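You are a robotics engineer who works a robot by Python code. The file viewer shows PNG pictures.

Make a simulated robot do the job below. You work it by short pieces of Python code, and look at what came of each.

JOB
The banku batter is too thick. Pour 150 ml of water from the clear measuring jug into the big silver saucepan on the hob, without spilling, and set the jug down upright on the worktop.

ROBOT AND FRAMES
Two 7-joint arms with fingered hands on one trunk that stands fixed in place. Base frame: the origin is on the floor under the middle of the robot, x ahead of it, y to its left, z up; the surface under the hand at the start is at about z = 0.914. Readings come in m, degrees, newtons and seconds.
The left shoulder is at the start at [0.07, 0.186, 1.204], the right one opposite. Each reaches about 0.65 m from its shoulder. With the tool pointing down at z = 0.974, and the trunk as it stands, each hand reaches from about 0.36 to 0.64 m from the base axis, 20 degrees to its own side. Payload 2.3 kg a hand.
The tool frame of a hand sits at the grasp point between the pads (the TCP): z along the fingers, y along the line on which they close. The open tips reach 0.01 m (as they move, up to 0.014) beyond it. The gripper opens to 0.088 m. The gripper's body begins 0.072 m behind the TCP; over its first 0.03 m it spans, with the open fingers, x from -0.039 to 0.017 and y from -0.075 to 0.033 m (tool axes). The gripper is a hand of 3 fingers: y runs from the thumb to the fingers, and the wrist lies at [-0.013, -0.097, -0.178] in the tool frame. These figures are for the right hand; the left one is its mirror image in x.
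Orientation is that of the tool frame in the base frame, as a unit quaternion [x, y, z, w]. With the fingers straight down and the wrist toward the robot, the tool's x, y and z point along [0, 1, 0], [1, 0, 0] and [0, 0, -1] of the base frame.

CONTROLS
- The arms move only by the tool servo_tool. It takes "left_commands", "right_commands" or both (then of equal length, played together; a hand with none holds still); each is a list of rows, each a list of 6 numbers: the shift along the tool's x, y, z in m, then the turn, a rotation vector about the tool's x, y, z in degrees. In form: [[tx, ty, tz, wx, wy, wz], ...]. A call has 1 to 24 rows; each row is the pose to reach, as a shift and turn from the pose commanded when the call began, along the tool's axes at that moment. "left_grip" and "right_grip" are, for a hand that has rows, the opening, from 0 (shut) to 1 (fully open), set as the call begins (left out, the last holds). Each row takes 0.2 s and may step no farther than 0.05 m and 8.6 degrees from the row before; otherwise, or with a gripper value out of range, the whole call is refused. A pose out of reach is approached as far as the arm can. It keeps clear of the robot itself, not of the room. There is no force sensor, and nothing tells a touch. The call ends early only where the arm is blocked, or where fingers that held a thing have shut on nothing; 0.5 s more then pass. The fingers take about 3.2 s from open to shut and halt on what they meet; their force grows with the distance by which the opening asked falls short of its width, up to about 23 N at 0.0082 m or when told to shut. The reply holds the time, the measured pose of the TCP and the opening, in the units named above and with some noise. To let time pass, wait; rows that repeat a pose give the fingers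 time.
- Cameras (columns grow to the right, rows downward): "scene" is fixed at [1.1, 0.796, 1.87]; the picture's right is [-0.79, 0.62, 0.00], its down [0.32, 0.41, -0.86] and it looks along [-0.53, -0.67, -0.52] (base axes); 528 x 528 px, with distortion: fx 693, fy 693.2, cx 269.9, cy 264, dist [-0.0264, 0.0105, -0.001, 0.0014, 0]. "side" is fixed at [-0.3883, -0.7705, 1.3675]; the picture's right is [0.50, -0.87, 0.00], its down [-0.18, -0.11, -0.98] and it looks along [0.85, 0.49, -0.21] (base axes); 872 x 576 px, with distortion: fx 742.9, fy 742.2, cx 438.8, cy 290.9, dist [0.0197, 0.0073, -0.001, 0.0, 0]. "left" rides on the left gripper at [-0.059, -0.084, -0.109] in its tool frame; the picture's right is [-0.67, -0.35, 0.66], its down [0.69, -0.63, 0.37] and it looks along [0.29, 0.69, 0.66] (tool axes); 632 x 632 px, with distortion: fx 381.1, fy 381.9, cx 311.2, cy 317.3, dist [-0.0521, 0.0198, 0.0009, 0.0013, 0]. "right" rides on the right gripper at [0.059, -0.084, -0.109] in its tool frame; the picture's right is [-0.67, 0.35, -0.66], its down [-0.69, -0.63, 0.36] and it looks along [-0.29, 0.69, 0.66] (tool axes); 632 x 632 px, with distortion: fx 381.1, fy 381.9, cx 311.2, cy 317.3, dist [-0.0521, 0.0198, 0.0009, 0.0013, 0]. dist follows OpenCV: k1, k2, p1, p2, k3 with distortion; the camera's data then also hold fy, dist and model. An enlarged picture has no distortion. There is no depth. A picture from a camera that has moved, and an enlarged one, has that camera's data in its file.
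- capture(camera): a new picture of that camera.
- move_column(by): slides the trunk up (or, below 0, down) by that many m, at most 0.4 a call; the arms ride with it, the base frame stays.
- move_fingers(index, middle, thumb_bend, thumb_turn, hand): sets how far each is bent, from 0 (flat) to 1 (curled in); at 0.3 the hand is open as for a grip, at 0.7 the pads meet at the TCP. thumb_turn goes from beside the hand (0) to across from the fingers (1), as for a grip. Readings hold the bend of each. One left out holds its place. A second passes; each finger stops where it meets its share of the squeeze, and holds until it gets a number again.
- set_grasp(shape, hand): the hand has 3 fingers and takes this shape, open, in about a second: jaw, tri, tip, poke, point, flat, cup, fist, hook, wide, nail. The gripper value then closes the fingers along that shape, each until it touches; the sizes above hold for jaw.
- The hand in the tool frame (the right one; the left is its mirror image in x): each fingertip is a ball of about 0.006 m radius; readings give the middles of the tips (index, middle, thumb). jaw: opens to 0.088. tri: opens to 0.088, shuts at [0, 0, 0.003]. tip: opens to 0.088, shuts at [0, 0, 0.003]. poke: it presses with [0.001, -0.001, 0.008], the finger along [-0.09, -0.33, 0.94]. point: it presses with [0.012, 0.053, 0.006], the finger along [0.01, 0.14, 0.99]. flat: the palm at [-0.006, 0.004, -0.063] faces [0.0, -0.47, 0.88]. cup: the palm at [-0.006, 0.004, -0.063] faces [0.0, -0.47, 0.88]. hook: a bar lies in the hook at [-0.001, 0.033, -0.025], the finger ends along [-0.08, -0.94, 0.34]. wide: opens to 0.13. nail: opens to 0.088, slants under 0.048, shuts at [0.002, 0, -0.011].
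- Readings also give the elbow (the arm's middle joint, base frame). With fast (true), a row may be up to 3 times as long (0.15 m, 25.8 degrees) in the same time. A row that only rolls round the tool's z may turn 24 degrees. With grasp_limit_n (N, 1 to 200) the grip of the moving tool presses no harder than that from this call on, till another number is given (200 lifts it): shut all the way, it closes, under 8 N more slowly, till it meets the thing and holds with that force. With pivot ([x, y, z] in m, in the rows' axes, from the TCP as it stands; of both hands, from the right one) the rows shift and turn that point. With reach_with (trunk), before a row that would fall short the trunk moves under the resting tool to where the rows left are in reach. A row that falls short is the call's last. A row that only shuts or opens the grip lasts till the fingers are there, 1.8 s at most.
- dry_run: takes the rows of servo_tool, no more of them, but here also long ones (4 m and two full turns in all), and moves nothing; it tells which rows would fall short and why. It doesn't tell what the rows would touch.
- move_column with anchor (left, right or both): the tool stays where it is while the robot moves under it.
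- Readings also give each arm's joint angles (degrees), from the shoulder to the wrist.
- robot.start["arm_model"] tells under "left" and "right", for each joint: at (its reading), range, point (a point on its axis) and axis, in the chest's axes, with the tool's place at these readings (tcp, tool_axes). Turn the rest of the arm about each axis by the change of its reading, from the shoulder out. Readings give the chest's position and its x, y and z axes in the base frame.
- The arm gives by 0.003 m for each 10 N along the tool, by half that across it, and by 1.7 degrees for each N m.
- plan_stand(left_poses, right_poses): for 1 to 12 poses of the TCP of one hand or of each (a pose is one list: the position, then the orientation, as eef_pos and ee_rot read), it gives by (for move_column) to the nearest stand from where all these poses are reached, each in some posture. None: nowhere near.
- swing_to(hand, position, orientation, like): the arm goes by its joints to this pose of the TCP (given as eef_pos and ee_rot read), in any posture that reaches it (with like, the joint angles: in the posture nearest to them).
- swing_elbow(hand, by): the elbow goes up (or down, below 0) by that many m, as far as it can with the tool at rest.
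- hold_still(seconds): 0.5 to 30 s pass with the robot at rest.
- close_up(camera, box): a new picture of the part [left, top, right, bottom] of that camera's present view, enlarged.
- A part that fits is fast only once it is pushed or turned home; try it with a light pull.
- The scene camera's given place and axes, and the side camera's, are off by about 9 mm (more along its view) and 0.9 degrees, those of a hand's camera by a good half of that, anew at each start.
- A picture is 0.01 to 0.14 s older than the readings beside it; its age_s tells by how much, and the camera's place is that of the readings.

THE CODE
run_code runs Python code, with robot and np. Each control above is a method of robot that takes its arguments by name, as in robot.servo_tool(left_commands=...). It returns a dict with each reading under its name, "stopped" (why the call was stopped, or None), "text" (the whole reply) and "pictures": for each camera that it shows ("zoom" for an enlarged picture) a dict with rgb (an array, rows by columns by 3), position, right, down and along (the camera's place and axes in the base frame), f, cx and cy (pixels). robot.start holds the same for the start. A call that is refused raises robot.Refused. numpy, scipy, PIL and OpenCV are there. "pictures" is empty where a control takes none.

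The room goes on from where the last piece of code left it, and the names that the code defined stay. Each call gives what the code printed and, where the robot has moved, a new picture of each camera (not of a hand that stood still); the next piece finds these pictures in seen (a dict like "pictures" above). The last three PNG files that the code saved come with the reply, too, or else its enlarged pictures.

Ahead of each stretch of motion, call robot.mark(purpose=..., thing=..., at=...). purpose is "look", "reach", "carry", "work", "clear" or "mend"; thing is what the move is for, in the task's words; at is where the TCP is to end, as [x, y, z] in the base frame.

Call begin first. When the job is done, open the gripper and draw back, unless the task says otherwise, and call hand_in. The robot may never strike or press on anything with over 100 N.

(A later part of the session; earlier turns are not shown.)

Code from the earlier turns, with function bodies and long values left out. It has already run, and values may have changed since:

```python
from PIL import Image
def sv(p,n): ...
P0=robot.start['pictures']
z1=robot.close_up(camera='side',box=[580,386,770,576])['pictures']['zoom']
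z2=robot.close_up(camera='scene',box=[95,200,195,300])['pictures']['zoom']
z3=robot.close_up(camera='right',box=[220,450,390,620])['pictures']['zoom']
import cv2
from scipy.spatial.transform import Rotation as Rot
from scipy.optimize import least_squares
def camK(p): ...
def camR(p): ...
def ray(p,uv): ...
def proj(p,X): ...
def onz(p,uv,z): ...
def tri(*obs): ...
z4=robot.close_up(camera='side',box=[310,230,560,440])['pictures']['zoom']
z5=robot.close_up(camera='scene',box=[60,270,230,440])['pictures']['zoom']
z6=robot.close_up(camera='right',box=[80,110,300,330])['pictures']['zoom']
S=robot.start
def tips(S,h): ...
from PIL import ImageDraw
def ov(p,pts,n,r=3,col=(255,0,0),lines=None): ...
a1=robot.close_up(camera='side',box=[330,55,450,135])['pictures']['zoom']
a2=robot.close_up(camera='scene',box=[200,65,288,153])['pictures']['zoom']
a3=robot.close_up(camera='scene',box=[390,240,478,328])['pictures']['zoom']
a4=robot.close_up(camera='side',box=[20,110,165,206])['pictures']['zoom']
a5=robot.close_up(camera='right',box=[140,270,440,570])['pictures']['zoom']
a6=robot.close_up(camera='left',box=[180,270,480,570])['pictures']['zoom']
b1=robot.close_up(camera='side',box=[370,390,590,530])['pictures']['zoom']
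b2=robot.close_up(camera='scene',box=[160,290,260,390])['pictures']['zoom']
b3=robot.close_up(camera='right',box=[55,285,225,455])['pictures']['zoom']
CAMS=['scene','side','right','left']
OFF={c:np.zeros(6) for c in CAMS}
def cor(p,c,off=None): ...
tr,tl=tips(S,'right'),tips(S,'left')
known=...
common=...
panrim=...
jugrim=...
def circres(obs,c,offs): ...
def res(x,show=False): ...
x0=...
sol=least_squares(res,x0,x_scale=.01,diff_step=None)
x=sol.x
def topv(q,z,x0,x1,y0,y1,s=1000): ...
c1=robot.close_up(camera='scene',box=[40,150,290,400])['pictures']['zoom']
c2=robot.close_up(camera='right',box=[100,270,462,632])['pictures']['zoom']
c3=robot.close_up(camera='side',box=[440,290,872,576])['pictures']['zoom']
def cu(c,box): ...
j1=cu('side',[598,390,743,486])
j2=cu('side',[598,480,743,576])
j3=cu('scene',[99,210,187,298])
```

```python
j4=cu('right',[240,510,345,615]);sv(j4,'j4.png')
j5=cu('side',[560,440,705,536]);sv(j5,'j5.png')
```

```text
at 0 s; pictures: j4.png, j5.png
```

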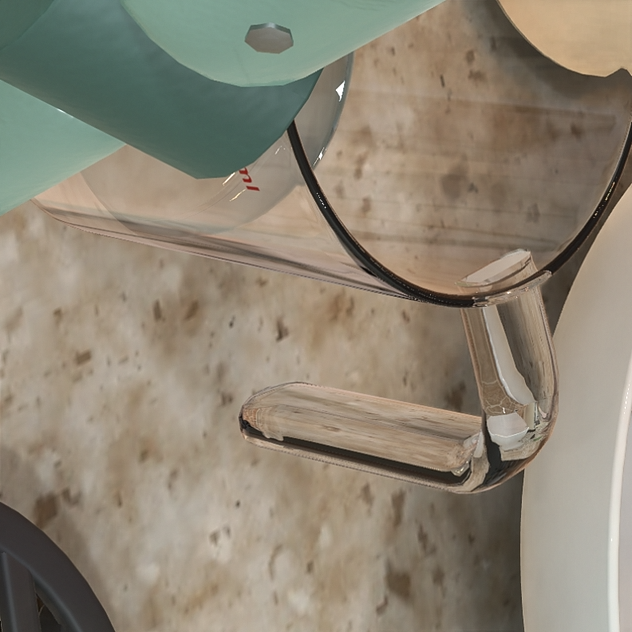

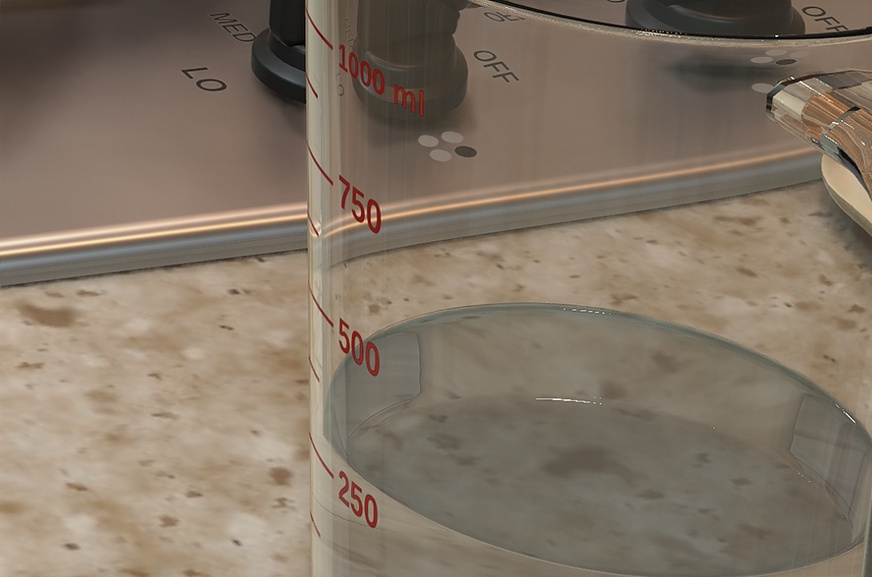

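```python
Z0={c:np.zeros(6) for c in CAMS}
h2=lambda L:[((u+.5)/2-.5,(v+.5)/2-.5) for u,v in L]
def fitc(obs,c0):
    s=least_squares(lambda c:circres([(p,'side',u) for p,u in obs],c,Z0)/.001,c0,x_scale=.01);return s.x,np.round(s.fun,1)
wat=[(j2,[(99,175),(108,139),(160,91),(220,71),(300,65),(380,72),(460,90),(540,121),(600,155),(640,195),(620,311),(580,328),(520,338),(460,340),(380,334),(300,318),(220,289),(160,255),(120,220)]),
(j3,h2([(324,690),(338,650),(380,610),(440,578),(510,557),(580,551),(660,557),(720,578),(765,612),(786,660),(765,705),(720,740),(660,766),(580,782),(510,786),(440,779),(380,762),(340,735)]))]
print('water',fitc(wat,[.39,-.607,.955,.05]))
rim=[(j1,[(84,180),(100,218),(150,258),(220,291),(300,314),(400,333),(500,341),(600,339),(680,324),(740,298),(763,260),(750,220),(700,176),(620,138),(520,109)]),
(j3,h2([(229,270),(240,228),(280,187),(340,153),(420,127),(520,116),(620,119),(700,136),(760,170),(787,215),(780,262),(745,299),(690,329),(630,350),(240,308)])),
(j4,[(293,130),(310,185),(335,230),(370,267),(420,294),(460,301),(550,269),(590,225),(620,165)])]
rc,e=fitc(rim,[.39,-.607,1.06,.058]);print('rim',rc,e)
bot=[(j2,[(100,398),(130,432),(180,470),(250,504),(330,529),(420,540),(500,537),(560,524),(610,500)]),(j3,h2([(345,865),(380,900),(440,927),(540,938),(640,926),(720,897),(780,855)]))]
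print('bot',fitc(bot,[.39,-.607,.916,.05]))
# silhouettes: distance of ray to the axis
def axd(p,uv,c=rc):
    o,v=ray(p,uv);t=((c[:2]-o[:2])@v[:2])/(v[:2]@v[:2]);X=o+t*v;return np.round([np.linalg.norm(X[:2]-c[:2]),X[2]],4)
for p,L in((j1,[(78,230),(79,400),(81,570),(762,320),(745,420)]),(j2,[(82,10),(84,200),(87,350)]),(j3,h2([(236,340),(273,520),(308,700),(336,840),(796,280),(800,520),(803,700),(803,810)])),(j4,[(60,223),(200,256),(380,294)])):
    print([axd(p,uv) for uv in L])
print('spout',tri((j1,(208,68)),(j3,h2([(405,401)])[0])))
print('hb',tri((j2,(678,532)),(j3,h2([(656,502)])[0]),(j4,(245,418))))
print('hroot',tri((j1,(592,392)),(j3,h2([(585,168)])[0]),(j4,(497,272))))
# rim outline near the spout, on the rim plane
for p,L in((j1,[(95,150),(125,120),(160,96),(185,77),(208,70),(240,68),(290,73),(350,83),(430,94)]),(j3,h2([(260,328),(300,350),(340,375),(370,392),(405,401),(440,400),(490,391),(550,373)]))):
    for uv in L:
        X=onz(p,uv,rc[2]);d=X[:2]-rc[:2];print(np.round(np.degrees(np.arctan2(d[1],d[0])),1),np.round(np.linalg.norm(d),4),end=' | ')
    print()
```

```text
water (array([ 0.3919, -0.6071,  0.9571,  0.0498]), array([-0.1,  0.7, -0.1, -0.7, -0.7, -0.5, -0.3, -0. , -0.1,  0.2, -0.7,
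       -0.5, -0. ,  0.2,  0.2, -0. , -0.1, -0.2, -0.4,  0.6,  0.8,  0.6,
        0. , -0.6, -0.4, -0.4,  0.4,  1.1,  0. , -0.3, -0.3, -0.1,  0.4,
        0.4,  0.3, -0.2, -0.4]))
rim [ 0.3916 -0.607   1.0614  0.0586] [ 0.3 -0.2 -0.4 -0.5 -0.1  0.   0.2  0.   0.1 -0.2  0.1  0.1 -0.2 -0.3
 -0.3  0.4  0.2 -0.  -0.4 -0.6 -0.  -0.  -0.1  0.3  0.7 -0.1 -0.1  0.3
  0.5 -0.6  0.6 -0.5 -0.9 -0.6  0.2  0.5  0.3  0.1 -0. ]
bot (array([ 0.3914, -0.6074,  0.9193,  0.0504]), array([ 0. ,  0.2,  0. , -0.1, -0.4, -0.1,  0.1,  0.2,  0.1, -0.2,  0.1,
       -0.1,  0.1,  0.1,  0.1, -0.2]))
[array([0.0587, 1.0502]), array([0.0565, 1.0168]), array([0.0541, 0.9829]), array([0.0593, 1.0502]), array([0.0582, 1.0311])]
[array([0.0545, 0.9872]), array([0.0518, 0.9488]), array([0.0495, 0.918 ])]
[array([0.0585, 1.0454]), array([0.0556, 1.0014]), array([0.0531, 0.9563]), array([0.0509, 0.9204]), array([0.0586, 1.0468]), array([0.055 , 0.9883]), array([0.0522, 0.9432]), array([0.05  , 0.9151])]
[array([0.0478, 0.897 ]), array([0.0532, 0.9638]), array([0.0582, 1.0356])]
spout (array([ 0.4437, -0.5559,  1.0618]), [0.0015, 0.0015])
hb (array([ 0.3263, -0.6737,  0.9452]), [0.001, 0.002, 0.0025])
hroot (array([ 0.3519, -0.6467,  1.0505]), [0.0003, 0.0006, 0.0008])
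93.8 0.0578 | 76.3 0.059 | 61.6 0.0628 | 51.8 0.0687 | 46.5 0.0707 | 41.1 0.0703 | 33.8 0.0667 | 24.6 0.0618 | 10.7 0.0594 | 
1.4 0.0595 | 14.7 0.0596 | 27.9 0.0639 | 36.0 0.0682 | 42.9 0.0704 | 48.6 0.0693 | 56.8 0.0657 | 68.0 0.0604 |
at 0 s; pictures: none, as the robot has not moved
```

```python
JC=np.array([.3917,-.6071,.914]);JA=np.radians(45.)
ej=np.array([np.cos(JA),np.sin(JA),0]);nj=np.array([-np.sin(JA),np.cos(JA),0]);ez=np.array([0,0,1.])
RJ=np.c_[ej,nj,ez]
rout=lambda h:.0500+.0095*h/.148
def oncone(p,uv,k=0):
    o,v=ray(p,uv);t=np.linspace(.3,2.2,190001);X=o+t[:,None]*v;f=np.linalg.norm(X[:,:2]-JC[:2],axis=1)-rout(X[:,2]-.914)
    i=np.where(np.diff(np.sign(f)))[0];X=X[i[k]] if len(i) else X[np.argmin(f)]
    L=RJ.T@(X-JC);return round(float(np.degrees(np.arctan2(L[1],L[0]))),1),round(float(L[2]),4)
ms=[(760,801),(758,739),(757,678),(755,619),(753,563),(752,507),(750,453),(749,400)]
for i,uv in enumerate(h2(ms)): print(125*(i+1),oncone(j3,uv))
for i,uv in enumerate([(319,537),(333,478),(319,381),(333,327),(318,235),(332,184),(317,97),(332,48)]): print(125*(i+1),oncone(j5,uv))
def onpl(p,uv,n,X0):
    o,v=ray(p,uv);return o+v*((X0-o)@n)/(v@n)
print('handle right cam on mid plane')
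for uv in [(245,418),(300,382),(480,415),(250,442),(460,493),(520,470),(555,420),(545,290),(465,310),(480,400),(290,418),(470,453)]:
    print(uv,RJ.T@(onpl(j4,uv,nj,JC)-JC))
print('side on plane x=-0.093')
for p,L in((j2,[(620,490),(745,470),(650,200),(783,200),(665,30),(797,30),(678,538)]),(j1,[(660,540),(795,550),(720,425)]),(j3,h2([(612,470),(696,460),(592,230),(684,230),(656,508),(620,90)]))):
    for uv in L: print(uv,RJ.T@(onpl(p,uv,ej,JC-.093*ej)-JC))
k1=cu('scene',[45,165,165,285]);k2=cu('right',[300,490,442,632]);sv(k1,'k1.png');sv(k2,'k2.png')
```

```text
125 (69.4, 0.0232)
250 (69.4, 0.0391)
375 (69.8, 0.0545)
500 (69.7, 0.0694)
625 (69.6, 0.0834)
750 (69.9, 0.0971)
875 (69.8, 0.1105)
1000 (70.0, 0.1233)
125 (77.5, 0.0233)
250 (85.8, 0.0395)
375 (77.8, 0.055)
500 (85.6, 0.0697)
625 (77.3, 0.0838)
750 (85.0, 0.0975)
875 (76.9, 0.1107)
1000 (85.0, 0.1239)
handle right cam on mid plane
(245, 418) [-0.0949  0.      0.0282]
(300, 382) [-0.0848  0.      0.0545]
(480, 415) [-0.0869  0.      0.1211]
(250, 442) [-0.1003 -0.      0.0286]
(460, 493) [-0.104   0.      0.1084]
(520, 470) [-0.0972  0.      0.1311]
(555, 420) [-0.0859  0.      0.1465]
(545, 290) [-0.0594  0.      0.1524]
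(465, 310) [-0.065   0.      0.1234]
(480, 400) [-0.0837 -0.      0.1222]
(290, 418) [-0.0933  0.      0.0476]
(470, 453) [-0.0952  0.      0.1148]
side on plane x=-0.093
(620, 490) [-0.093   0.011   0.0417]
(745, 470) [-0.093  -0.0127  0.0417]
(650, 200) [-0.093   0.0106  0.0939]
(783, 200) [-0.093  -0.0147  0.0905]
(665, 30) [-0.093   0.0109  0.1238]
(797, 30) [-0.093  -0.014   0.1208]
(678, 538) [-0.093 -0.001  0.031]
(660, 540) [-0.093   0.012   0.1289]
(795, 550) [-0.093  -0.0135  0.1241]
(720, 425) [-0.093   0.0029  0.1478]
(305.75, 234.75) [-0.093  -0.0123  0.0393]
(347.75, 229.75) [-0.093   0.0075  0.0431]
(295.75, 114.75) [-0.093  -0.0112  0.1008]
(341.75, 114.75) [-0.093   0.0099  0.102 ]
(327.75, 253.75) [-0.093  -0.0029  0.0299]
(309.75, 44.75) [-0.093  -0.0016  0.1362]
at 0 s; pictures: k1.png, k2.png
```

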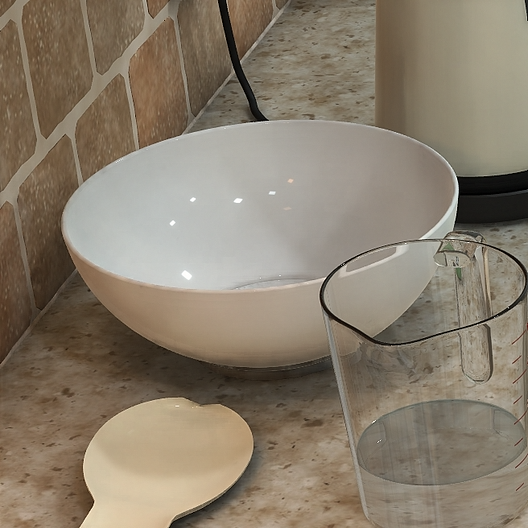

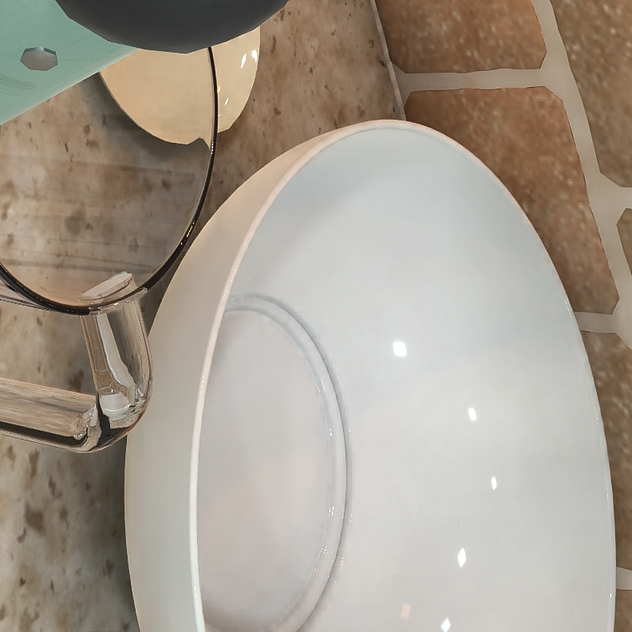

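```python
def pose(S,h='right'): return np.array(S[h+'_eef_pos']),Rot.from_quat(S[h+'_ee_rot']).as_matrix()
p0,R0=pose(S)
def toolpt(q,uv,xx,p=p0,R=R0): return R.T@(onpl(q,uv,R[:,0],p+R[:,0]*xx)-p)
A1,A2=cor(a1,'side'),cor(a2,'scene')
for n,q,uv,xx in[('mPIP',A1,(703,233),-.021),('mDIP',A1,(706,401),-.018),('iPIP',A1,(555,255),-.003),('iDIP',A1,(585,397),-.002),('iMCP',A2,(219,213),.008),('mMCP',A2,(181,201),-.014),('iPIP',A2,(200,328),.016),('iDIP',A2,(182,390),.013),('tIP',A1,(275,338),-.01),('tMCP',A1,(252,130),0)]:
    print(n,toolpt(q,uv,xx))
print('bowl',fitc([(k1,[(62,225),(85,183),(150,148),(230,126),(300,121),(380,130),(440,158),(457,190),(440,222),(300,285),(220,291),(140,283),(85,260)]),(k2,[(200,620),(193,480),(205,370),(235,270),(280,185),(330,138),(390,122),(460,148),(530,220),(585,340),(612,500)])],[.4,-.83,1.0,.12]))
# jug volume model
HB,HR=.0065,.148
def rin(h,a):
    return .0477+.065*h+.0125*np.exp(-(a/np.radians(17))**2)*np.clip((h-.118)/.03,0,1)**2
g=.001
gx,gy,gz=np.meshgrid(np.arange(-.06,.075,g),np.arange(-.06,.06,g)+g/2,np.arange(HB+g/2,HR,g),indexing='ij')
m=np.hypot(gx,gy)<rin(gz,np.arctan2(gy,gx));VOX=np.c_[gx[m],gy[m],gz[m]]
def vol(up,d): return float(np.clip((d-VOX@up)/g+.5,0,1).sum()*g**3*1e6)
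print([round(vol(ez,h)) for h in(.0232,.0393,.0431,.0548,.0696,.0973,.1236)])
for t in range(56,82,2):
    up=np.array([-np.sin(np.radians(t)),0,np.cos(np.radians(t))]);print(t,round(vol(up,up@[.070,0,.148])),round(vol(up,up@[.0573,0,.148])))
AM=S['arm_model']['right'];q00=np.array(AM['at']);RNG=np.array(AM['range'])
def fk(q,cz=1.2044,allp=False):
    R=np.eye(3);t=np.zeros(3);pts=[]
    for i in range(7):
        a=np.array(AM['axis'][i]);p=np.array(AM['point'][i]);Ri=Rot.from_rotvec(a/np.linalg.norm(a)*np.radians(q[i]-q00[i])).as_matrix()
        pts.append(R@p+t);t=t+R@(p-Ri@p);R=R@Ri
    c=np.array([.003,-.0004,cz])
    P=R@np.array(AM['tcp'])+t+c;RR=R@np.array(AM['tool_axes']).T
    return (P,RR,np.array(pts)+c) if allp else (P,RR)
print(fk(q00,allp=True))
w1=cu('side',[280,0,480,133]);sv(w1,'w1.png')
```

```text
mPIP [-0.021   0.0442 -0.0352]
mDIP [-0.018   0.0505 -0.0114]
iPIP [-0.003   0.0321 -0.0317]
iDIP [-0.002   0.0421 -0.0118]
iMCP [ 0.008   0.0237 -0.067 ]
mMCP [-0.014   0.0238 -0.0658]
iPIP [ 0.016   0.0387 -0.0319]
iDIP [ 0.013   0.0449 -0.0104]
tIP [-0.01   -0.0487 -0.017 ]
tMCP [ 0.     -0.0395 -0.0447]
bowl (array([ 0.3764, -0.8514,  1.0172,  0.1233]), array([ 0.1,  0.5,  1.4,  0.2,  0.4,  0.5,  0.4, -0.9,  0.3, -0.5,  0.3,
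        0.2,  0.4, -0.2, -0.3, -0.3,  0.8,  0.2, -0.1,  0.1,  0.6, -1.2,
       -2. , -0.2]))
[124, 249, 280, 375, 499, 745, 994]
56 334 481
58 290 435
60 248 391
62 208 347
64 172 306
66 138 266
68 107 228
70 80 193
72 55 159
74 35 128
76 18 99
78 7 72
80 1 49
(array([ 0.2661, -0.3312,  1.3786]), array([[-0.0004,  1.    ,  0.0045],
       [ 1.    ,  0.0004,  0.0008],
       [ 0.0008,  0.0045, -1.    ]]), array([[ 0.0698, -0.1334,  1.2042],
       [ 0.0698, -0.1871,  1.2042],
       [ 0.0815, -0.1789,  1.2713],
       [ 0.1135, -0.1822,  1.4299],
       [ 0.1321, -0.2256,  1.4834],
       [ 0.1684, -0.3441,  1.556 ],
       [ 0.2017, -0.3441,  1.5122]]))
at 0 s; pictures: w1.png
```

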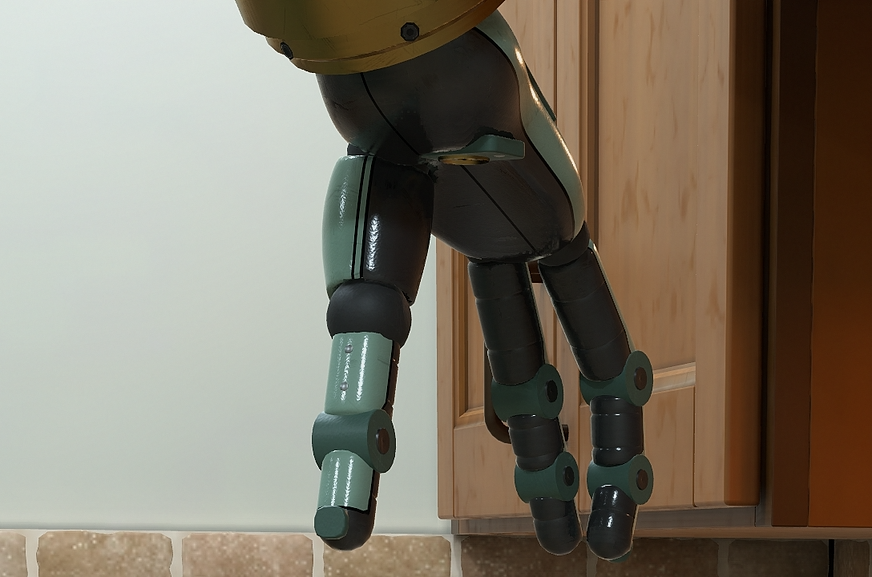

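```python
def Rz(a): return Rot.from_euler('z',a,degrees=True).as_matrix()
def Ry(a): return Rot.from_euler('y',a,degrees=True).as_matrix()
def grasp(psi,hy=.018,hz=-.040,hg=.098):
    a=np.radians(-73-psi);y=np.array([np.cos(a),np.sin(a),0]);R=np.c_[ez,y,np.cross(ez,y)]
    H=JC+RJ@[-.093,-.001,hg];return H-R@[0,hy,hz],R
LIP=np.array([.071,0,.148]);PAN=np.array([.6116,-.2179,1.0918])
def jugpour(phi,th,back=.05,lz=1.13):
    R=Rz(phi)@Ry(th);L=PAN-back*Rz(phi)[:,0];L[2]=lz;return L-R@LIP,R
def rel(pg,Rg,pj=JC,Rj=RJ): return Rj.T@(pg-pj),Rj.T@Rg
def handof(pj,Rj,G): return pj+Rj@G[0],Rj@G[1]
def ik(P,R,q0,cz=1.2044,w=1e-4):
    def f(q):
        p,r=fk(q,cz);return np.r_[(p-P)*10,Rot.from_matrix(r@R.T).as_rotvec(),w*(q-q0)]
    s=least_squares(f,np.clip(q0,RNG[:,0]+1,RNG[:,1]-1),bounds=(RNG[:,0],RNG[:,1]));return s.x,np.linalg.norm(s.fun[:6])
pg,Rg=grasp(30);G=rel(pg,Rg);print(pg)
rng=np.random.default_rng(0)
for cz in(1.2044,1.12):
  for k in range(8):
    q,e=ik(pg,Rg,rng.uniform(RNG[:,0],RNG[:,1])*.7,cz)
    if e<.01: print(cz,np.round(q),fk(q,cz,True)[2][3])
def pq(p,R): return [float(v) for v in np.r_[p,Rot.from_matrix(R).as_quat()]]
poses=[pq(pg,Rg),pq(pg+[0,0,.1],Rg)]+[pq(*handof(*jugpour(80,t),G)) for t in(50,60,75)]
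print(robot.plan_stand(right_poses=poses)['text'])
def rows(pc,Rc,L): return [[float(v) for v in np.r_[Rc.T@(p-pc),np.degrees(Rot.from_matrix(Rc.T@R).as_rotvec())]] for p,R in L]
L=[(pg+[-.05,0,.1],Rg),(pg,Rg),(pg+[0,0,.1],Rg)]+[handof(*jugpour(80,t),G) for t in(50,60,75)]
print(robot.dry_run(right_commands=rows(p0,R0,L))['text'])
```

```text
[ 0.3697 -0.665   1.012 ]
1.2044 [ 55.  38. -57.  43.  39.  48. 144.] [ 0.2006 -0.3426  1.0965]
1.2044 [ 24.  74. 111.  43. -55.  41.  83.] [ 0.1119 -0.4004  1.1291]
1.2044 [  66.   47.  -32.   43. -164.  -54.  -51.] [ 0.198  -0.3613  1.126 ]
1.2044 [ 54.  73.  58.  43. -39.  48.  92.] [ 0.1332 -0.3996  1.1431]
1.2044 [ 52.  73.  63.  43. -40.  47.  91.] [ 0.131  -0.3999  1.1422]
1.2044 [ 24.  74. 110.  43. -55.  41.  83.] [ 0.1121 -0.4004  1.1294]
1.2044 [  58.   40.  -49.   43. -148.  -50.  -41.] [ 0.202  -0.3474  1.1056]
1.12 [  76.   93.   67.   67.  138.  -37. -116.] [ 0.0762 -0.4167  1.1088]
1.12 [  98.   94.   48.   67.  138.  -36. -118.] [ 0.0732 -0.4165  1.1045]
1.12 [128.  98.  26.  67. -45.  32.  55.] [ 0.0642 -0.4149  1.0888]
1.12 [ 58.  93.  84.  67. -41.  38.  66.] [ 0.0783 -0.4167  1.1114]
1.12 [116.  58. -33.  67. 164. -56. -71.] [ 0.1766 -0.3883  1.1514]
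1.12 [170. 126.  37.  67. -15.  11. -27.] [ 0.0671 -0.3812  0.9966]
by: -0.1
every row is in reach
right fingertips at the last pose, as now bent (base frame): [[0.638, -0.364, 1.28], [0.637, -0.378, 1.277], [0.589, -0.339, 1.198]]
at 0 s; pictures: scene, side
```

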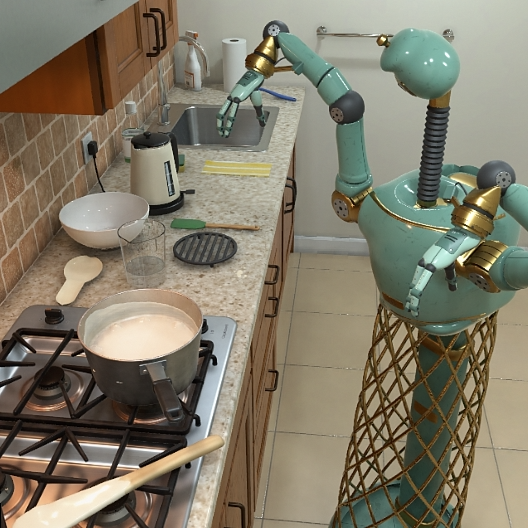

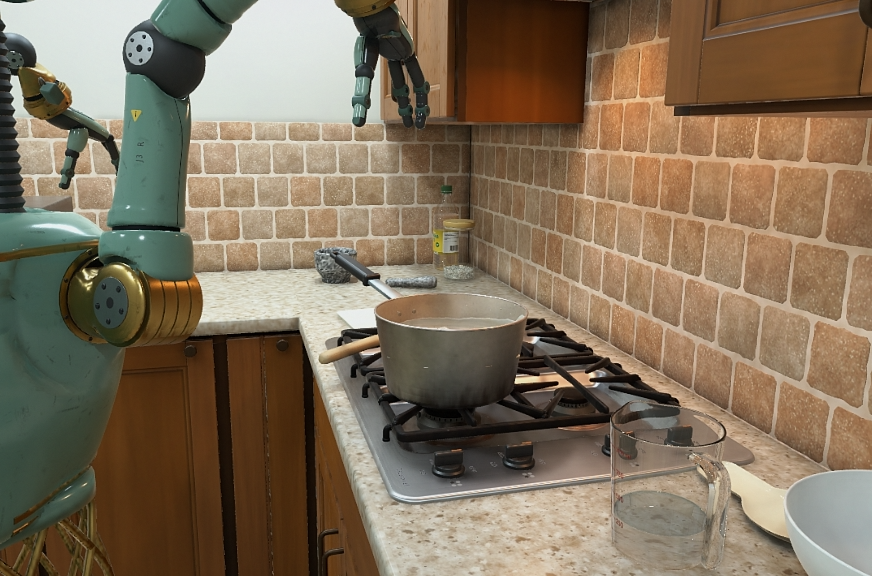

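```python
from scipy.spatial.transform import Slerp
def interp(A,B,s):
    return A[0]+(B[0]-A[0])*s,A[1]@Rot.from_rotvec(Rot.from_matrix(A[1].T@B[1]).as_rotvec()*s).as_matrix()
def trace(L,q,cz,n=12,pr=4):
    for A,B in zip(L[:-1],L[1:]):
        for i in range(1,n+1):
            q,e=ik(*interp(A,B,i/n),q,cz)
            if i%pr==0: print(np.round(q),round(e,3),fk(q,cz,True)[2][3])
        print('-')
    return q
for cz in(1.1044,):
    print(cz);trace([(p0+[0,0,cz-1.2044],R0)]+L,q00,cz)
```

```text
1.1044
[170.   5. -88.  89.  72. -80. -61.] 0.0 [ 0.1091 -0.231   1.3265]
[170.  26. -84.  97. 106. -64. -65.] 0.0 [ 0.1057 -0.3071  1.297 ]
[164.  49. -65.  84. 147. -48. -70.] 0.0 [ 0.116  -0.3729  1.2316]
-
[158.  55. -58.  81. 151. -50. -76.] 0.0 [ 0.1243 -0.3849  1.2081]
[151.  61. -48.  76. 153. -51. -82.] 0.0 [ 0.1292 -0.3959  1.1801]
[140.  69. -31.  69. 153. -50. -89.] 0.0 [ 0.1307 -0.4048  1.1464]
-
[148.  62. -41.  73. 155. -48. -85.] 0.0 [ 0.1337 -0.3966  1.1741]
[154.  57. -47.  76. 155. -45. -83.] 0.0 [ 0.1332 -0.3874  1.1978]
[158.  52. -51.  76. 154. -41. -80.] 0.0 [ 0.1302 -0.3777  1.2177]
-
[150.  38. -43.  86. 158. -49. -93.] 0.0 [ 0.1685 -0.3396  1.2453]
[ 144.   24.  -37.   84.  158.  -47. -100.] 0.0 [ 0.205  -0.2925  1.2575]
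[136.  14. -31.  66. 147. -33. -98.] 0.0 [ 0.2354 -0.255   1.2485]
-
[137.  13. -32.  66. 146. -32. -99.] 0.0 [ 0.2352 -0.25    1.2511]
[ 137.   12.  -33.   66.  145.  -32. -100.] 0.0 [ 0.2349 -0.2451  1.2534]
[ 137.   10.  -34.   65.  145.  -31. -101.] 0.0 [ 0.2345 -0.2404  1.2555]
-
[ 138.    8.  -35.   65.  144.  -30. -103.] 0.0 [ 0.2345 -0.2319  1.2583]
[ 138.    6.  -36.   64.  143.  -29. -105.] 0.0 [ 0.2344 -0.2238  1.2605]
[ 138.    4.  -37.   63.  141.  -28. -106.] 0.0 [ 0.2342 -0.2163  1.2623]
-
at 0 s; pictures: none, as the robot has not moved
```

```python
robot.mark(purpose='reach',thing='clear measuring jug',at=[float(v) for v in pg])
r=robot.set_grasp(shape='hook',hand='right');print(r['text'])
r=robot.move_column(by=-0.09);print(r['text'])
p1,R1=pose(r)
def around(c,X,w):
    q=cor(robot.capture(camera=c)['pictures'][c],c) if c=='right' else cor(P0[c],c)
    u,v=proj(q,X)[0];H,W=q['rgb'].shape[:2];h=w*H/W
    u=np.clip(u,w/2,W-w/2);v=np.clip(v,h/2,H-h/2)
    return cu(c,[u-w/2,v-h/2,u+w/2,v+h/2])
X=p1+R1@[0,.005,-.05]
g1=around('side',X,200);g2=around('scene',X,88);sv(g1,'g1.png');sv(g2,'g2.png')
```

```text
t: 1.6
left_eef_pos: [0.3472, 0.2576, 1.2826]
left_ee_rot: [0.707, 0.707, -0.001, 0.001]
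left_gripper_width: 0.0875
left_shape: jaw
left_bend: [0.3, 0.3, 0.3, 0.97]
left_fingertips: [[-0.0051, 0.0488, 0.0018], [0.0096, 0.05, 0.0026], [-0.0003, -0.0501, 0.0012]]
left_joint angles: [150.7, 61.7, 83.3, 98.5, 103.3, 102.3, -142.3]
left_elbow: [0.1359, 0.3766, 1.3131]
right_eef_pos: [0.2705, -0.329, 1.3786]
right_ee_rot: [0.708, 0.707, -0.002, 0.0]
right_gripper_width: 0.0397
right_shape: hook
right_bend: [0.58, 0.51, 0.76, 0.17]
right_fingertips: [[0.006, 0.0294, -0.0125], [-0.0092, 0.0323, -0.0081], [0.04, 0.0409, -0.0353]]
right_joint angles: [170.0, -6.9, -79.6, 63.8, 49.4, -104.6, -58.4]
right_elbow: [0.1127, -0.1808, 1.4281]
trunk travel left (down, up): [-0.762, 0.078]
chest position: [0.003, -0.0004, 1.2044]
chest axes: [[1.0, 0.0, -0.0026], [0.0, 1.0, -0.0007], [0.0026, 0.0007, 1.0]]
t: 3.2
left_eef_pos: [0.3462, 0.2578, 1.1926]
left_ee_rot: [0.707, 0.707, -0.001, 0.001]
left_gripper_width: 0.0875
left_shape: jaw
left_bend: [0.3, 0.3, 0.3, 0.97]
left_fingertips: [[-0.0051, 0.0488, 0.0018], [0.0096, 0.05, 0.0026], [-0.0003, -0.0501, 0.0012]]
left_joint angles: [150.5, 61.6, 83.7, 98.4, 103.3, 102.5, -142.3]
left_elbow: [0.1368, 0.3766, 1.2264]
right_eef_pos: [0.2716, -0.3286, 1.2884]
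right_ee_rot: [0.708, 0.707, -0.001, 0.0]
right_gripper_width: 0.0397
right_shape: hook
right_bend: [0.59, 0.53, 0.79, 0.13]
right_fingertips: [[0.0069, 0.0279, -0.0136], [-0.0087, 0.0313, -0.0082], [0.041, 0.0395, -0.0354]]
right_joint angles: [169.9, -6.8, -79.5, 63.7, 49.4, -104.6, -58.3]
right_elbow: [0.1137, -0.1819, 1.3399]
trunk travel left (down, up): [-0.672, 0.168]
chest position: [0.0035, -0.0002, 1.115]
chest axes: [[1.0, 0.0, -0.0028], [0.0, 1.0, -0.0004], [0.0028, 0.0004, 1.0]]
at 3 s; pictures: scene, right, left, side, g1.png, g2.png
```

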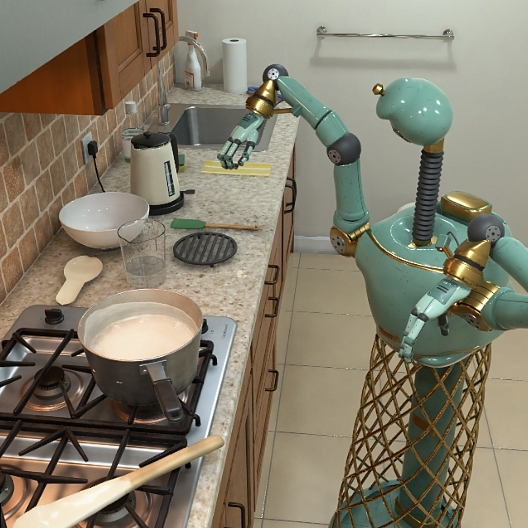

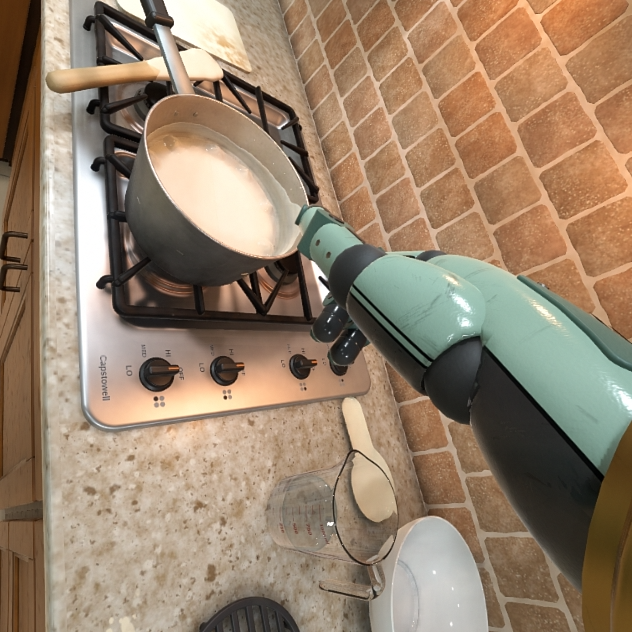

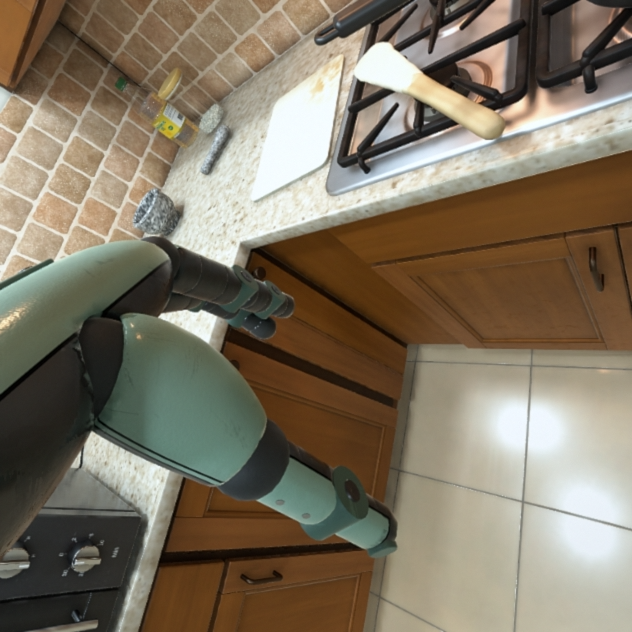

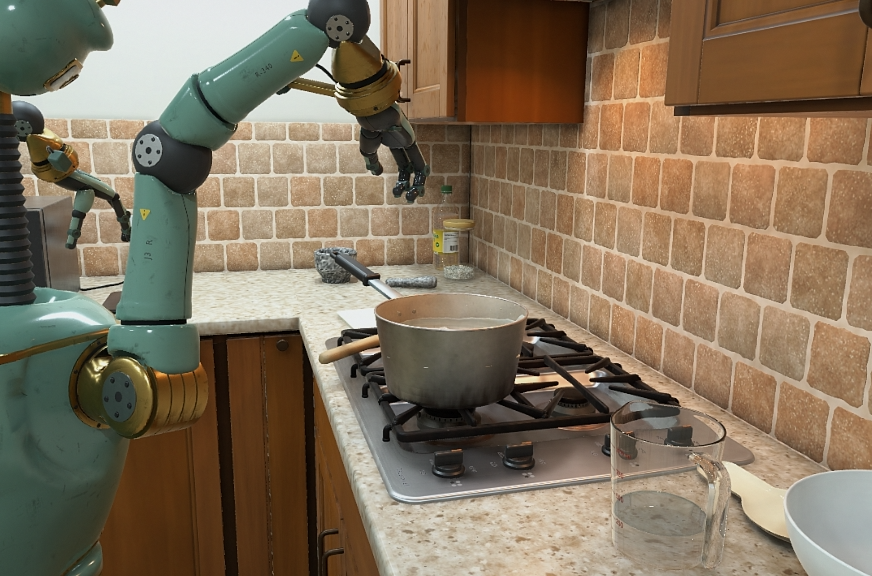

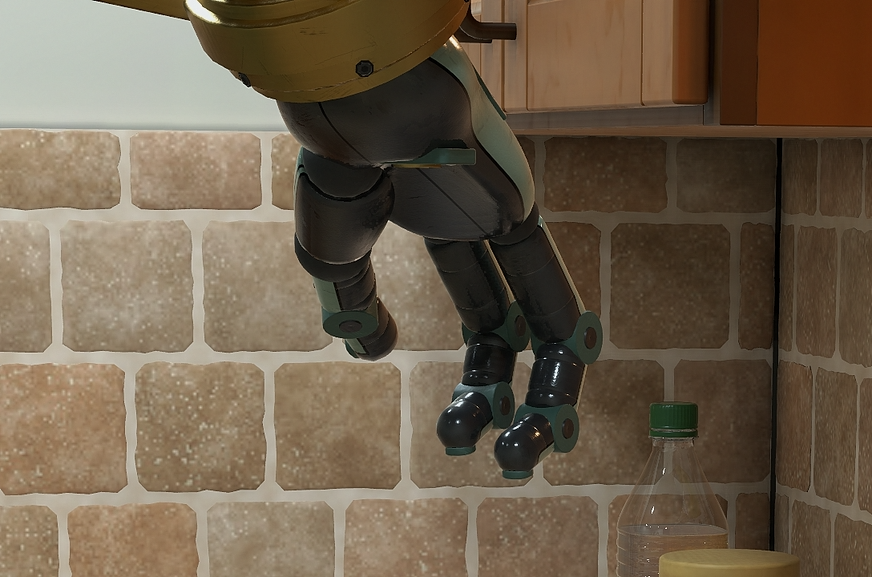

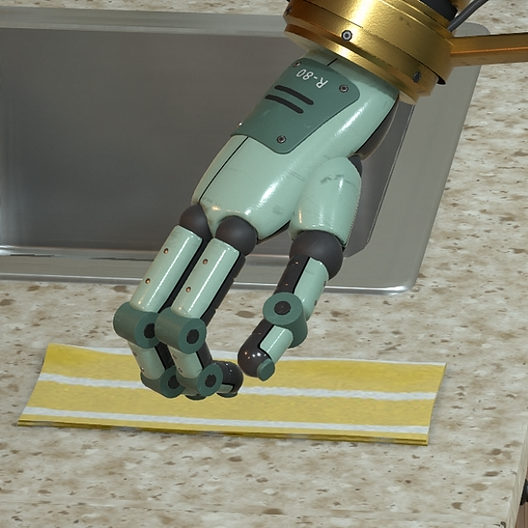

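```python
g3=cor(seen['right'],'right')
for n,obs in dict(tMCP=[(g1,(332,250)),(g2,(316,254)),(g3,(362,277))],tCMC=[(g1,(342,168)),(g2,(335,175)),(g3,(468,380))],tIP=[(g1,(347,312)),(g2,(286,320)),(g3,(316,231))],ttip=[(g1,(375,338)),(g2,(255,361))],itip=[(g1,(458,429)),(g2,(227,377)),(g3,(323,331))],mtip=[(g1,(516,453)),(g3,(341,355))]).items():
    X,e=tri(*obs);print(n,R1.T@(X-p1),e)
for n,q,uv,xx in[('mPIP',g1,(591,338),-.021),('mDIP',g1,(567,429),-.018),('iPIP',g1,(521,327),-.001),('iDIP',g1,(505,406),-.001),('iMCP',g2,(235,236),.008),('iPIP',g2,(194,336),.018),('iDIP',g2,(210,381),.016)]:
    print(n,toolpt(q,uv,xx,p1,R1))
g4=cu('right',[250,440,415,605]);sv(g4,'g4.png')
g5=cu('right',[300,515,405,620]);sv(g5,'g5.png')
g6=cu('right',[258,465,363,570]);sv(g6,'g6.png')
```

```text
tMCP [ 0.0286  0.0026 -0.0598] [0.001, 0.0012, 0.0005]
tCMC [ 0.0072 -0.0226 -0.0787] [0.0004, 0.0005, 0.0006]
tIP [ 0.0414  0.0256 -0.044 ] [0.0015, 0.0021, 0.0017]
ttip [ 0.0425  0.0407 -0.0355] [0.0003, 0.0003]
itip [ 0.0082  0.0272 -0.0142] [0.0007, 0.0007, 0.0013]
mtip [-0.007   0.0297 -0.009 ] [0.0007, 0.0007]
mPIP [-0.021   0.0433 -0.0378]
mDIP [-0.018   0.037  -0.0155]
iPIP [-0.001   0.0425 -0.0399]
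iDIP [-0.001   0.035  -0.0206]
iMCP [ 0.008   0.0227 -0.0664]
iPIP [ 0.018   0.0487 -0.0388]
iDIP [ 0.016   0.041  -0.0193]
at 3 s; pictures: g4.png, g5.png, g6.png
```

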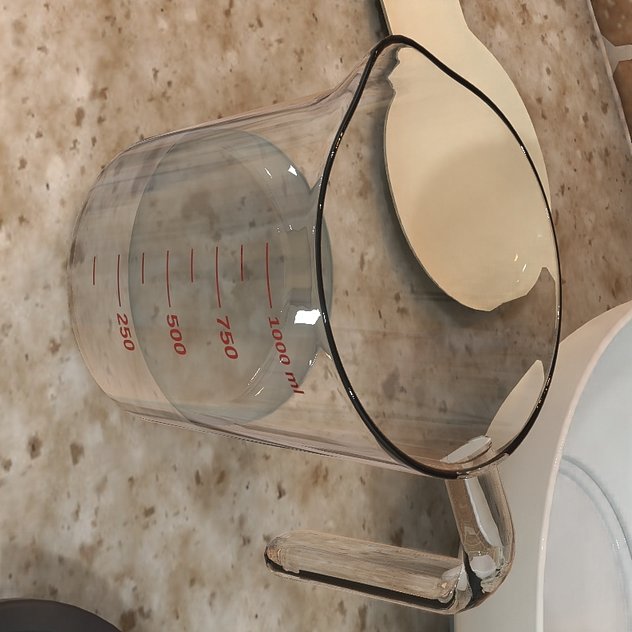

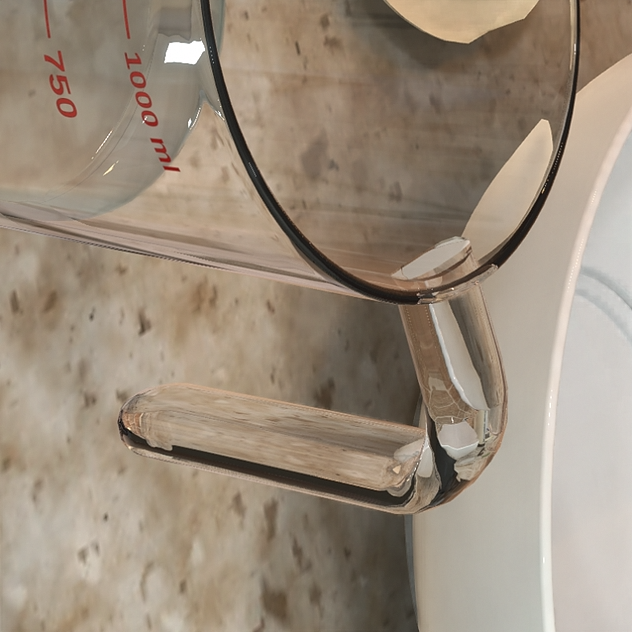

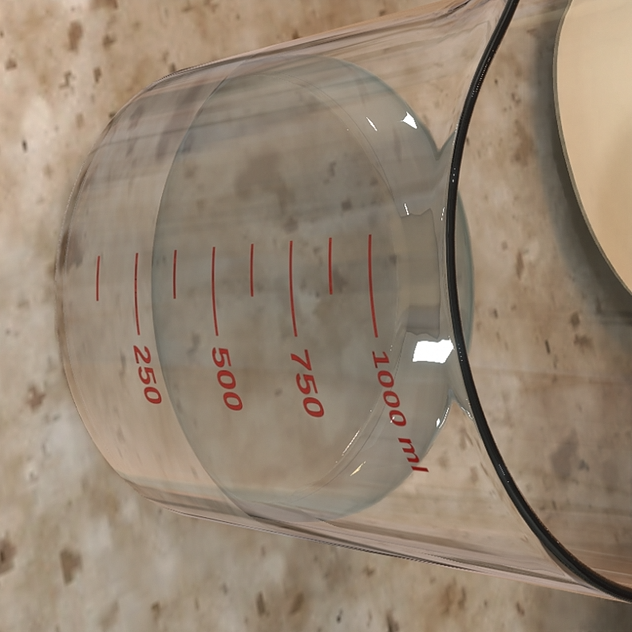

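```python
def hpath(a):
    # root height, top of the arm, upper radius, lower radius, bottom, corner radius
    h0,h1,r1,r2,hb,rc_=a[:6]
    A=np.array([-.056,h0]);B=np.array([-r1,h1]);C=np.array([-r2,hb])
    d1=(B-A)/np.linalg.norm(B-A);d2=(C-B)/np.linalg.norm(C-B)
    s=np.linspace(0,1,14)[:,None];Q=(1-s)**2*(B-d1*rc_)+2*s*(1-s)*B+s**2*(B+d2*rc_)
    return np.r_[np.linspace(A,Q[0],10)[:-1],Q,np.linspace(Q[-1],C,36)[1:]]
def hmesh(a,m=24):
    P=hpath(a);T=np.gradient(P,axis=0);T/=np.linalg.norm(T,axis=1)[:,None];N=np.c_[-T[:,1],T[:,0]]
    t=np.linspace(0,2*np.pi,m,endpoint=False);cs=np.sign(np.cos(t))*abs(np.cos(t))**.7*a[6];sn=np.sign(np.sin(t))*abs(np.sin(t))**.7*a[7]
    return np.stack([P[:,0,None]+N[:,0,None]*sn,np.zeros((len(P),1))+cs+a[8],P[:,1,None]+N[:,1,None]*sn],-1)
def sil(q,M,img=None):
    U=proj(q,M.reshape(-1,3)).reshape(*M.shape[:2],2);mask=np.zeros(q['rgb'].shape[:2],'uint8')
    for i in range(len(U)-1): cv2.fillConvexPoly(mask,cv2.convexHull(np.round(U[i:i+2].reshape(-1,2)).astype('int32')),255)
    img=np.ascontiguousarray(q['rgb'].astype('uint8')).copy() if img is None else img
    cv2.drawContours(img,cv2.findContours(mask,cv2.RETR_LIST,cv2.CHAIN_APPROX_NONE)[0],-1,(0,255,0),1);return img
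HA=[.1365,.138,.094,.093,.034,.02,.012,.006,-.001]
M=hmesh(HA)@RJ.T+JC
g7=cu('side',[620,440,810,576])
for q,n in((g5,'o1'),(g7,'o2'),(j3,'o3')): Image.fromarray(sil(q,M)).save(n+'.png')
```

```text
at 3 s; pictures: o1.png, o2.png, o3.png
```

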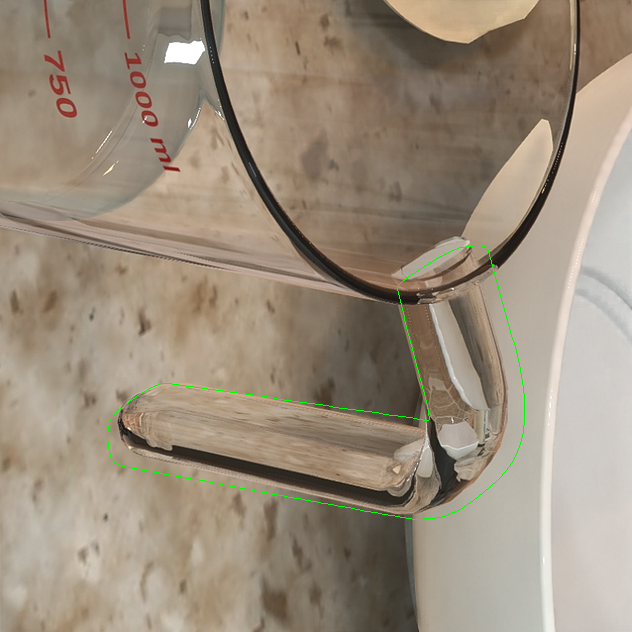

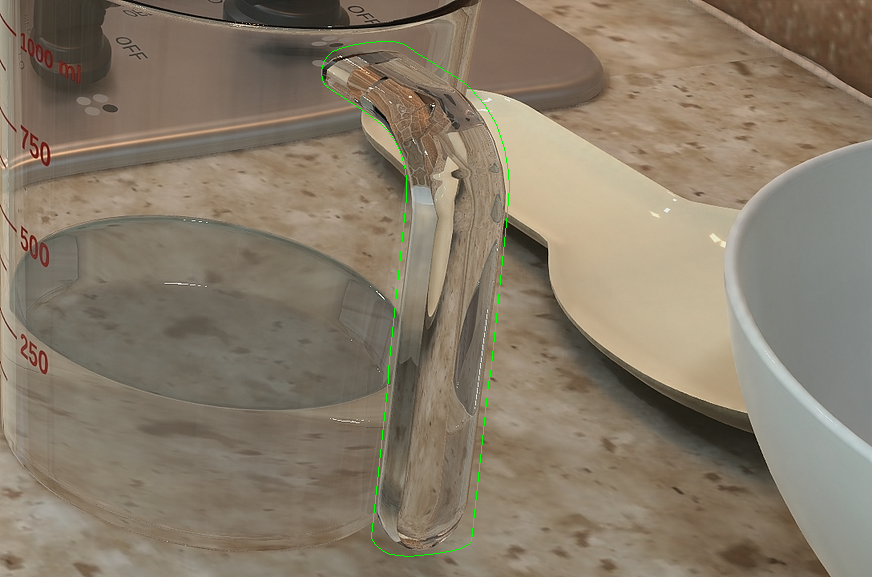

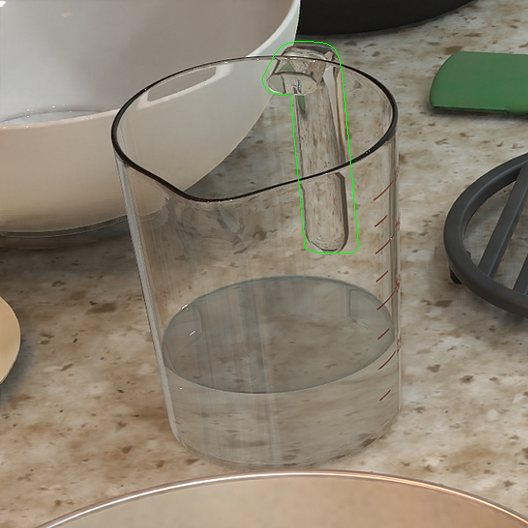

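```python
from scipy.spatial import cKDTree
HA=[.1355,.136,.0935,.092,.034,.02,.011,.0055,-.0005]
U=np.array([0,.882,.471]);W=np.array([0,-.471,.882]);PP=np.array([0,.004,-.063]);XT=np.array([1.,0,0])
def graspG(psi=20,pitch=4,u=.023,w=.010,hg=.112):
    # tool pose in the jug frame
    s,c=np.sin(np.radians(psi)),np.cos(np.radians(psi))
    uj=np.array([-s,-c,0]);wj=np.array([c,-s,0])
    R=np.c_[ez,uj,wj]@np.c_[XT,U,W].T
    R=Rot.from_matrix(Rot.from_rotvec(-wj*np.radians(pitch)).as_matrix()@R).as_matrix()
    return np.array([-.0932,-.0005,hg])-R@(PP+u*U+w*W),R
def caps(a,b,r1,r2=None,n=8):
    return np.c_[np.linspace(a,b,n),np.linspace(r1,r2 or r1,n)]
HAND=dict(
 index=np.r_[caps([.008,.0235,-.0665],[.0085,.0456,-.0393],.0075),caps([.0085,.0456,-.0393],[.0075,.038,-.02],.007),caps([.0075,.038,-.02],[.007,.028,-.0136],.0062)],
 middle=np.r_[caps([-.014,.0235,-.0665],[-.012,.048,-.038],.0078),caps([-.012,.048,-.038],[-.01,.042,-.0155],.007),caps([-.01,.042,-.0155],[-.0087,.0313,-.0082],.0062)],
 thumb=np.r_[caps([.007,-.0226,-.0787],[.028,.0026,-.0598],.012,.0105),caps([.028,.0026,-.0598],[.04,.025,-.044],.0085),caps([.04,.025,-.044],[.041,.0395,-.0354],.007)],
 palm=np.concatenate([caps(PP+[x,0,0]-.012*W+.006*U,PP+[x,0,0]-.012*W-.05*U,.012) for x in(-.012,-.004,.005)]),
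 wrist=np.r_[caps([-.013,-.055,-.122],[-.013,-.097,-.178],.038,.032),[[.059,-.084,-.109,.02]]])
aa=np.radians(np.arange(0,360,3))
JB=np.concatenate([np.c_[rout(h)*np.cos(aa),rout(h)*np.sin(aa),np.full(len(aa),h)] for h in np.linspace(0,.149,50)])
OBS=dict(handle=cKDTree(hmesh(HA,40).reshape(-1,3)@RJ.T+JC),body=cKDTree(JB@RJ.T+JC),
 bowl=cKDTree(np.concatenate([np.c_[.3764+r_*np.cos(aa),-.8514+r_*np.sin(aa),np.full(len(aa),z)] for r_,z in((.125,1.018),(.123,1.0),(.118,.98))])),
 trivet=cKDTree(np.concatenate([np.c_[.19+r_*np.cos(aa),-.63+r_*np.sin(aa),np.full(len(aa),.937)] for r_ in(.02,.04,.06,.08,.095)])))
def clear(p,R,full=False):
    out={}
    for o,t in OBS.items():
        d={k:round(float((t.query(v[:,:3]@R.T+p)[0]-v[:,3]).min()*1000),1) for k,v in HAND.items()}
        out[o]=d if full and o=='handle' else min(d.items(),key=lambda a:a[1])
    return out
for a in[(20,4,.023,.010,.112),(20,4,.023,.010,.110),(20,0,.023,.010,.112),(30,4,.023,.011,.112),(10,4,.022,.008,.112)]:
    pg,Rg=handof(JC,RJ,graspG(*a));print(a,pg,(Rg@U)[2].round(3),clear(pg,Rg,True))
G0=graspG(20,4,.023,.010,.111);pg,Rg=handof(JC,RJ,G0)
pre=pg-.022*(Rg@W)-.004*(Rg@U)+[0,0,.015]
def ease(n,a=.25):
    t=(np.arange(n)+.5)/n;v=np.minimum(1,np.minimum(t,1-t)/a);return np.cumsum(v)/v.sum()
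def bez(Ps,s):
    Ps=[np.array(p,float) for p in Ps]
    while len(Ps)>1: Ps=[a+(b-a)*s for a,b in zip(Ps[:-1],Ps[1:])]
    return Ps[0]
Lapp=[(bez([p1,[.29,-.50,1.24],pre+[-.045,0.0,.075],pre],s),interp((p1,R1),(pre,Rg),s)[1]) for s in ease(24)]
def chk(pc,Rc,L):
    A=[(pc,Rc)]+L;return max(np.linalg.norm(a[0]-b[0]) for a,b in zip(A[:-1],A[1:])),max(np.degrees(Rot.from_matrix(a[1].T@b[1]).magnitude()) for a,b in zip(A[:-1],A[1:]))
print(chk(p1,R1,Lapp))
for p,R in Lapp[12:]: print(p,clear(p,R))
print(robot.dry_run(right_commands=rows(p1,R1,Lapp))['text'])
```

```text
(20, 4, 0.023, 0.01, 0.112) [ 0.3705 -0.6561  1.0262] 0.07 {'handle': {'index': 4.6, 'middle': 5.3, 'thumb': 2.4, 'palm': 5.5, 'wrist': 58.3}, 'body': ('index', 20.2), 'bowl': ('middle', 23.0), 'trivet': ('wrist', 31.5)}
(20, 4, 0.023, 0.01, 0.11) [ 0.3705 -0.6561  1.0242] 0.07 {'handle': {'index': 4.5, 'middle': 5.4, 'thumb': 1.0, 'palm': 5.5, 'wrist': 58.3}, 'body': ('index', 20.4), 'bowl': ('middle', 23.2), 'trivet': ('wrist', 29.5)}
(20, 0, 0.023, 0.01, 0.112) [ 0.3705 -0.6562  1.026 ] -0.0 {'handle': {'index': 4.7, 'middle': 5.1, 'thumb': 2.5, 'palm': 5.8, 'wrist': 59.4}, 'body': ('index', 20.7), 'bowl': ('middle', 23.9), 'trivet': ('wrist', 38.5)}
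(30, 4, 0.023, 0.011, 0.112) [ 0.3718 -0.6644  1.0262] 0.07 {'handle': {'index': 5.2, 'middle': 5.8, 'thumb': 1.9, 'palm': 5.7, 'wrist': 58.6}, 'body': ('thumb', 21.0), 'bowl': ('middle', 19.9), 'trivet': ('wrist', 31.2)}
(10, 4, 0.022, 0.008, 0.112) [ 0.369  -0.6484  1.0263] 0.07 {'handle': {'index': 2.4, 'middle': 3.2, 'thumb': 2.1, 'palm': 4.2, 'wrist': 56.8}, 'body': ('index', 13.8), 'bowl': ('middle', 22.4), 'trivet': ('wrist', 31.1)}
(np.float64(0.029774818538647087), np.float64(6.714920668537402))
[ 0.3042 -0.5793  1.1585] {'handle': ('middle', 117.5), 'body': ('middle', 101.4), 'bowl': ('middle', 188.2), 'trivet': ('wrist', 224.6)}
[ 0.3084 -0.5974  1.1427] {'handle': ('middle', 96.1), 'body': ('middle', 84.8), 'bowl': ('middle', 162.7), 'trivet': ('wrist', 199.3)}
[ 0.3129 -0.6135  1.1269] {'handle': ('middle', 75.8), 'body': ('middle', 69.3), 'bowl': ('middle', 138.1), 'trivet': ('wrist', 174.5)}
[ 0.3178 -0.6276  1.1113] {'handle': ('middle', 57.2), 'body': ('middle', 55.7), 'bowl': ('middle', 114.8), 'trivet': ('wrist', 150.0)}
[ 0.3231 -0.6395  1.096 ] {'handle': ('middle', 40.7), 'body': ('middle', 45.2), 'bowl': ('middle', 92.7), 'trivet': ('wrist', 126.4)}
[ 0.3288 -0.649   1.081 ] {'handle': ('middle', 26.1), 'body': ('middle', 38.9), 'bowl': ('middle', 72.0), 'trivet': ('wrist', 103.8)}
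[ 0.3344 -0.6556  1.0678] {'handle': ('middle', 14.9), 'body': ('middle', 37.4), 'bowl': ('middle', 54.6), 'trivet': ('wrist', 84.3)}
[ 0.3394 -0.6592  1.0574] {'handle': ('middle', 8.4), 'body': ('index', 36.7), 'bowl': ('middle', 41.9), 'trivet': ('wrist', 69.5)}
[ 0.3434 -0.661   1.0496] {'handle': ('middle', 6.1), 'body': ('index', 36.2), 'bowl': ('middle', 33.4), 'trivet': ('wrist', 58.0)}
[ 0.3464 -0.6617  1.0442] {'handle': ('index', 5.4), 'body': ('index', 35.8), 'bowl': ('middle', 28.6), 'trivet': ('wrist', 50.5)}
[ 0.3482 -0.6618  1.041 ] {'handle': ('index', 3.5), 'body': ('index', 35.4), 'bowl': ('middle', 26.5), 'trivet': ('wrist', 46.4)}
[ 0.3489 -0.6618  1.0399] {'handle': ('index', 2.9), 'body': ('index', 35.2), 'bowl': ('middle', 25.9), 'trivet': ('wrist', 45.1)}
every row is in reach
right fingertips at the last pose, as now bent (base frame): [[0.332, -0.689, 1.047], [0.338, -0.694, 1.031], [0.309, -0.698, 1.081]]
at 3 s; pictures: scene, side
```

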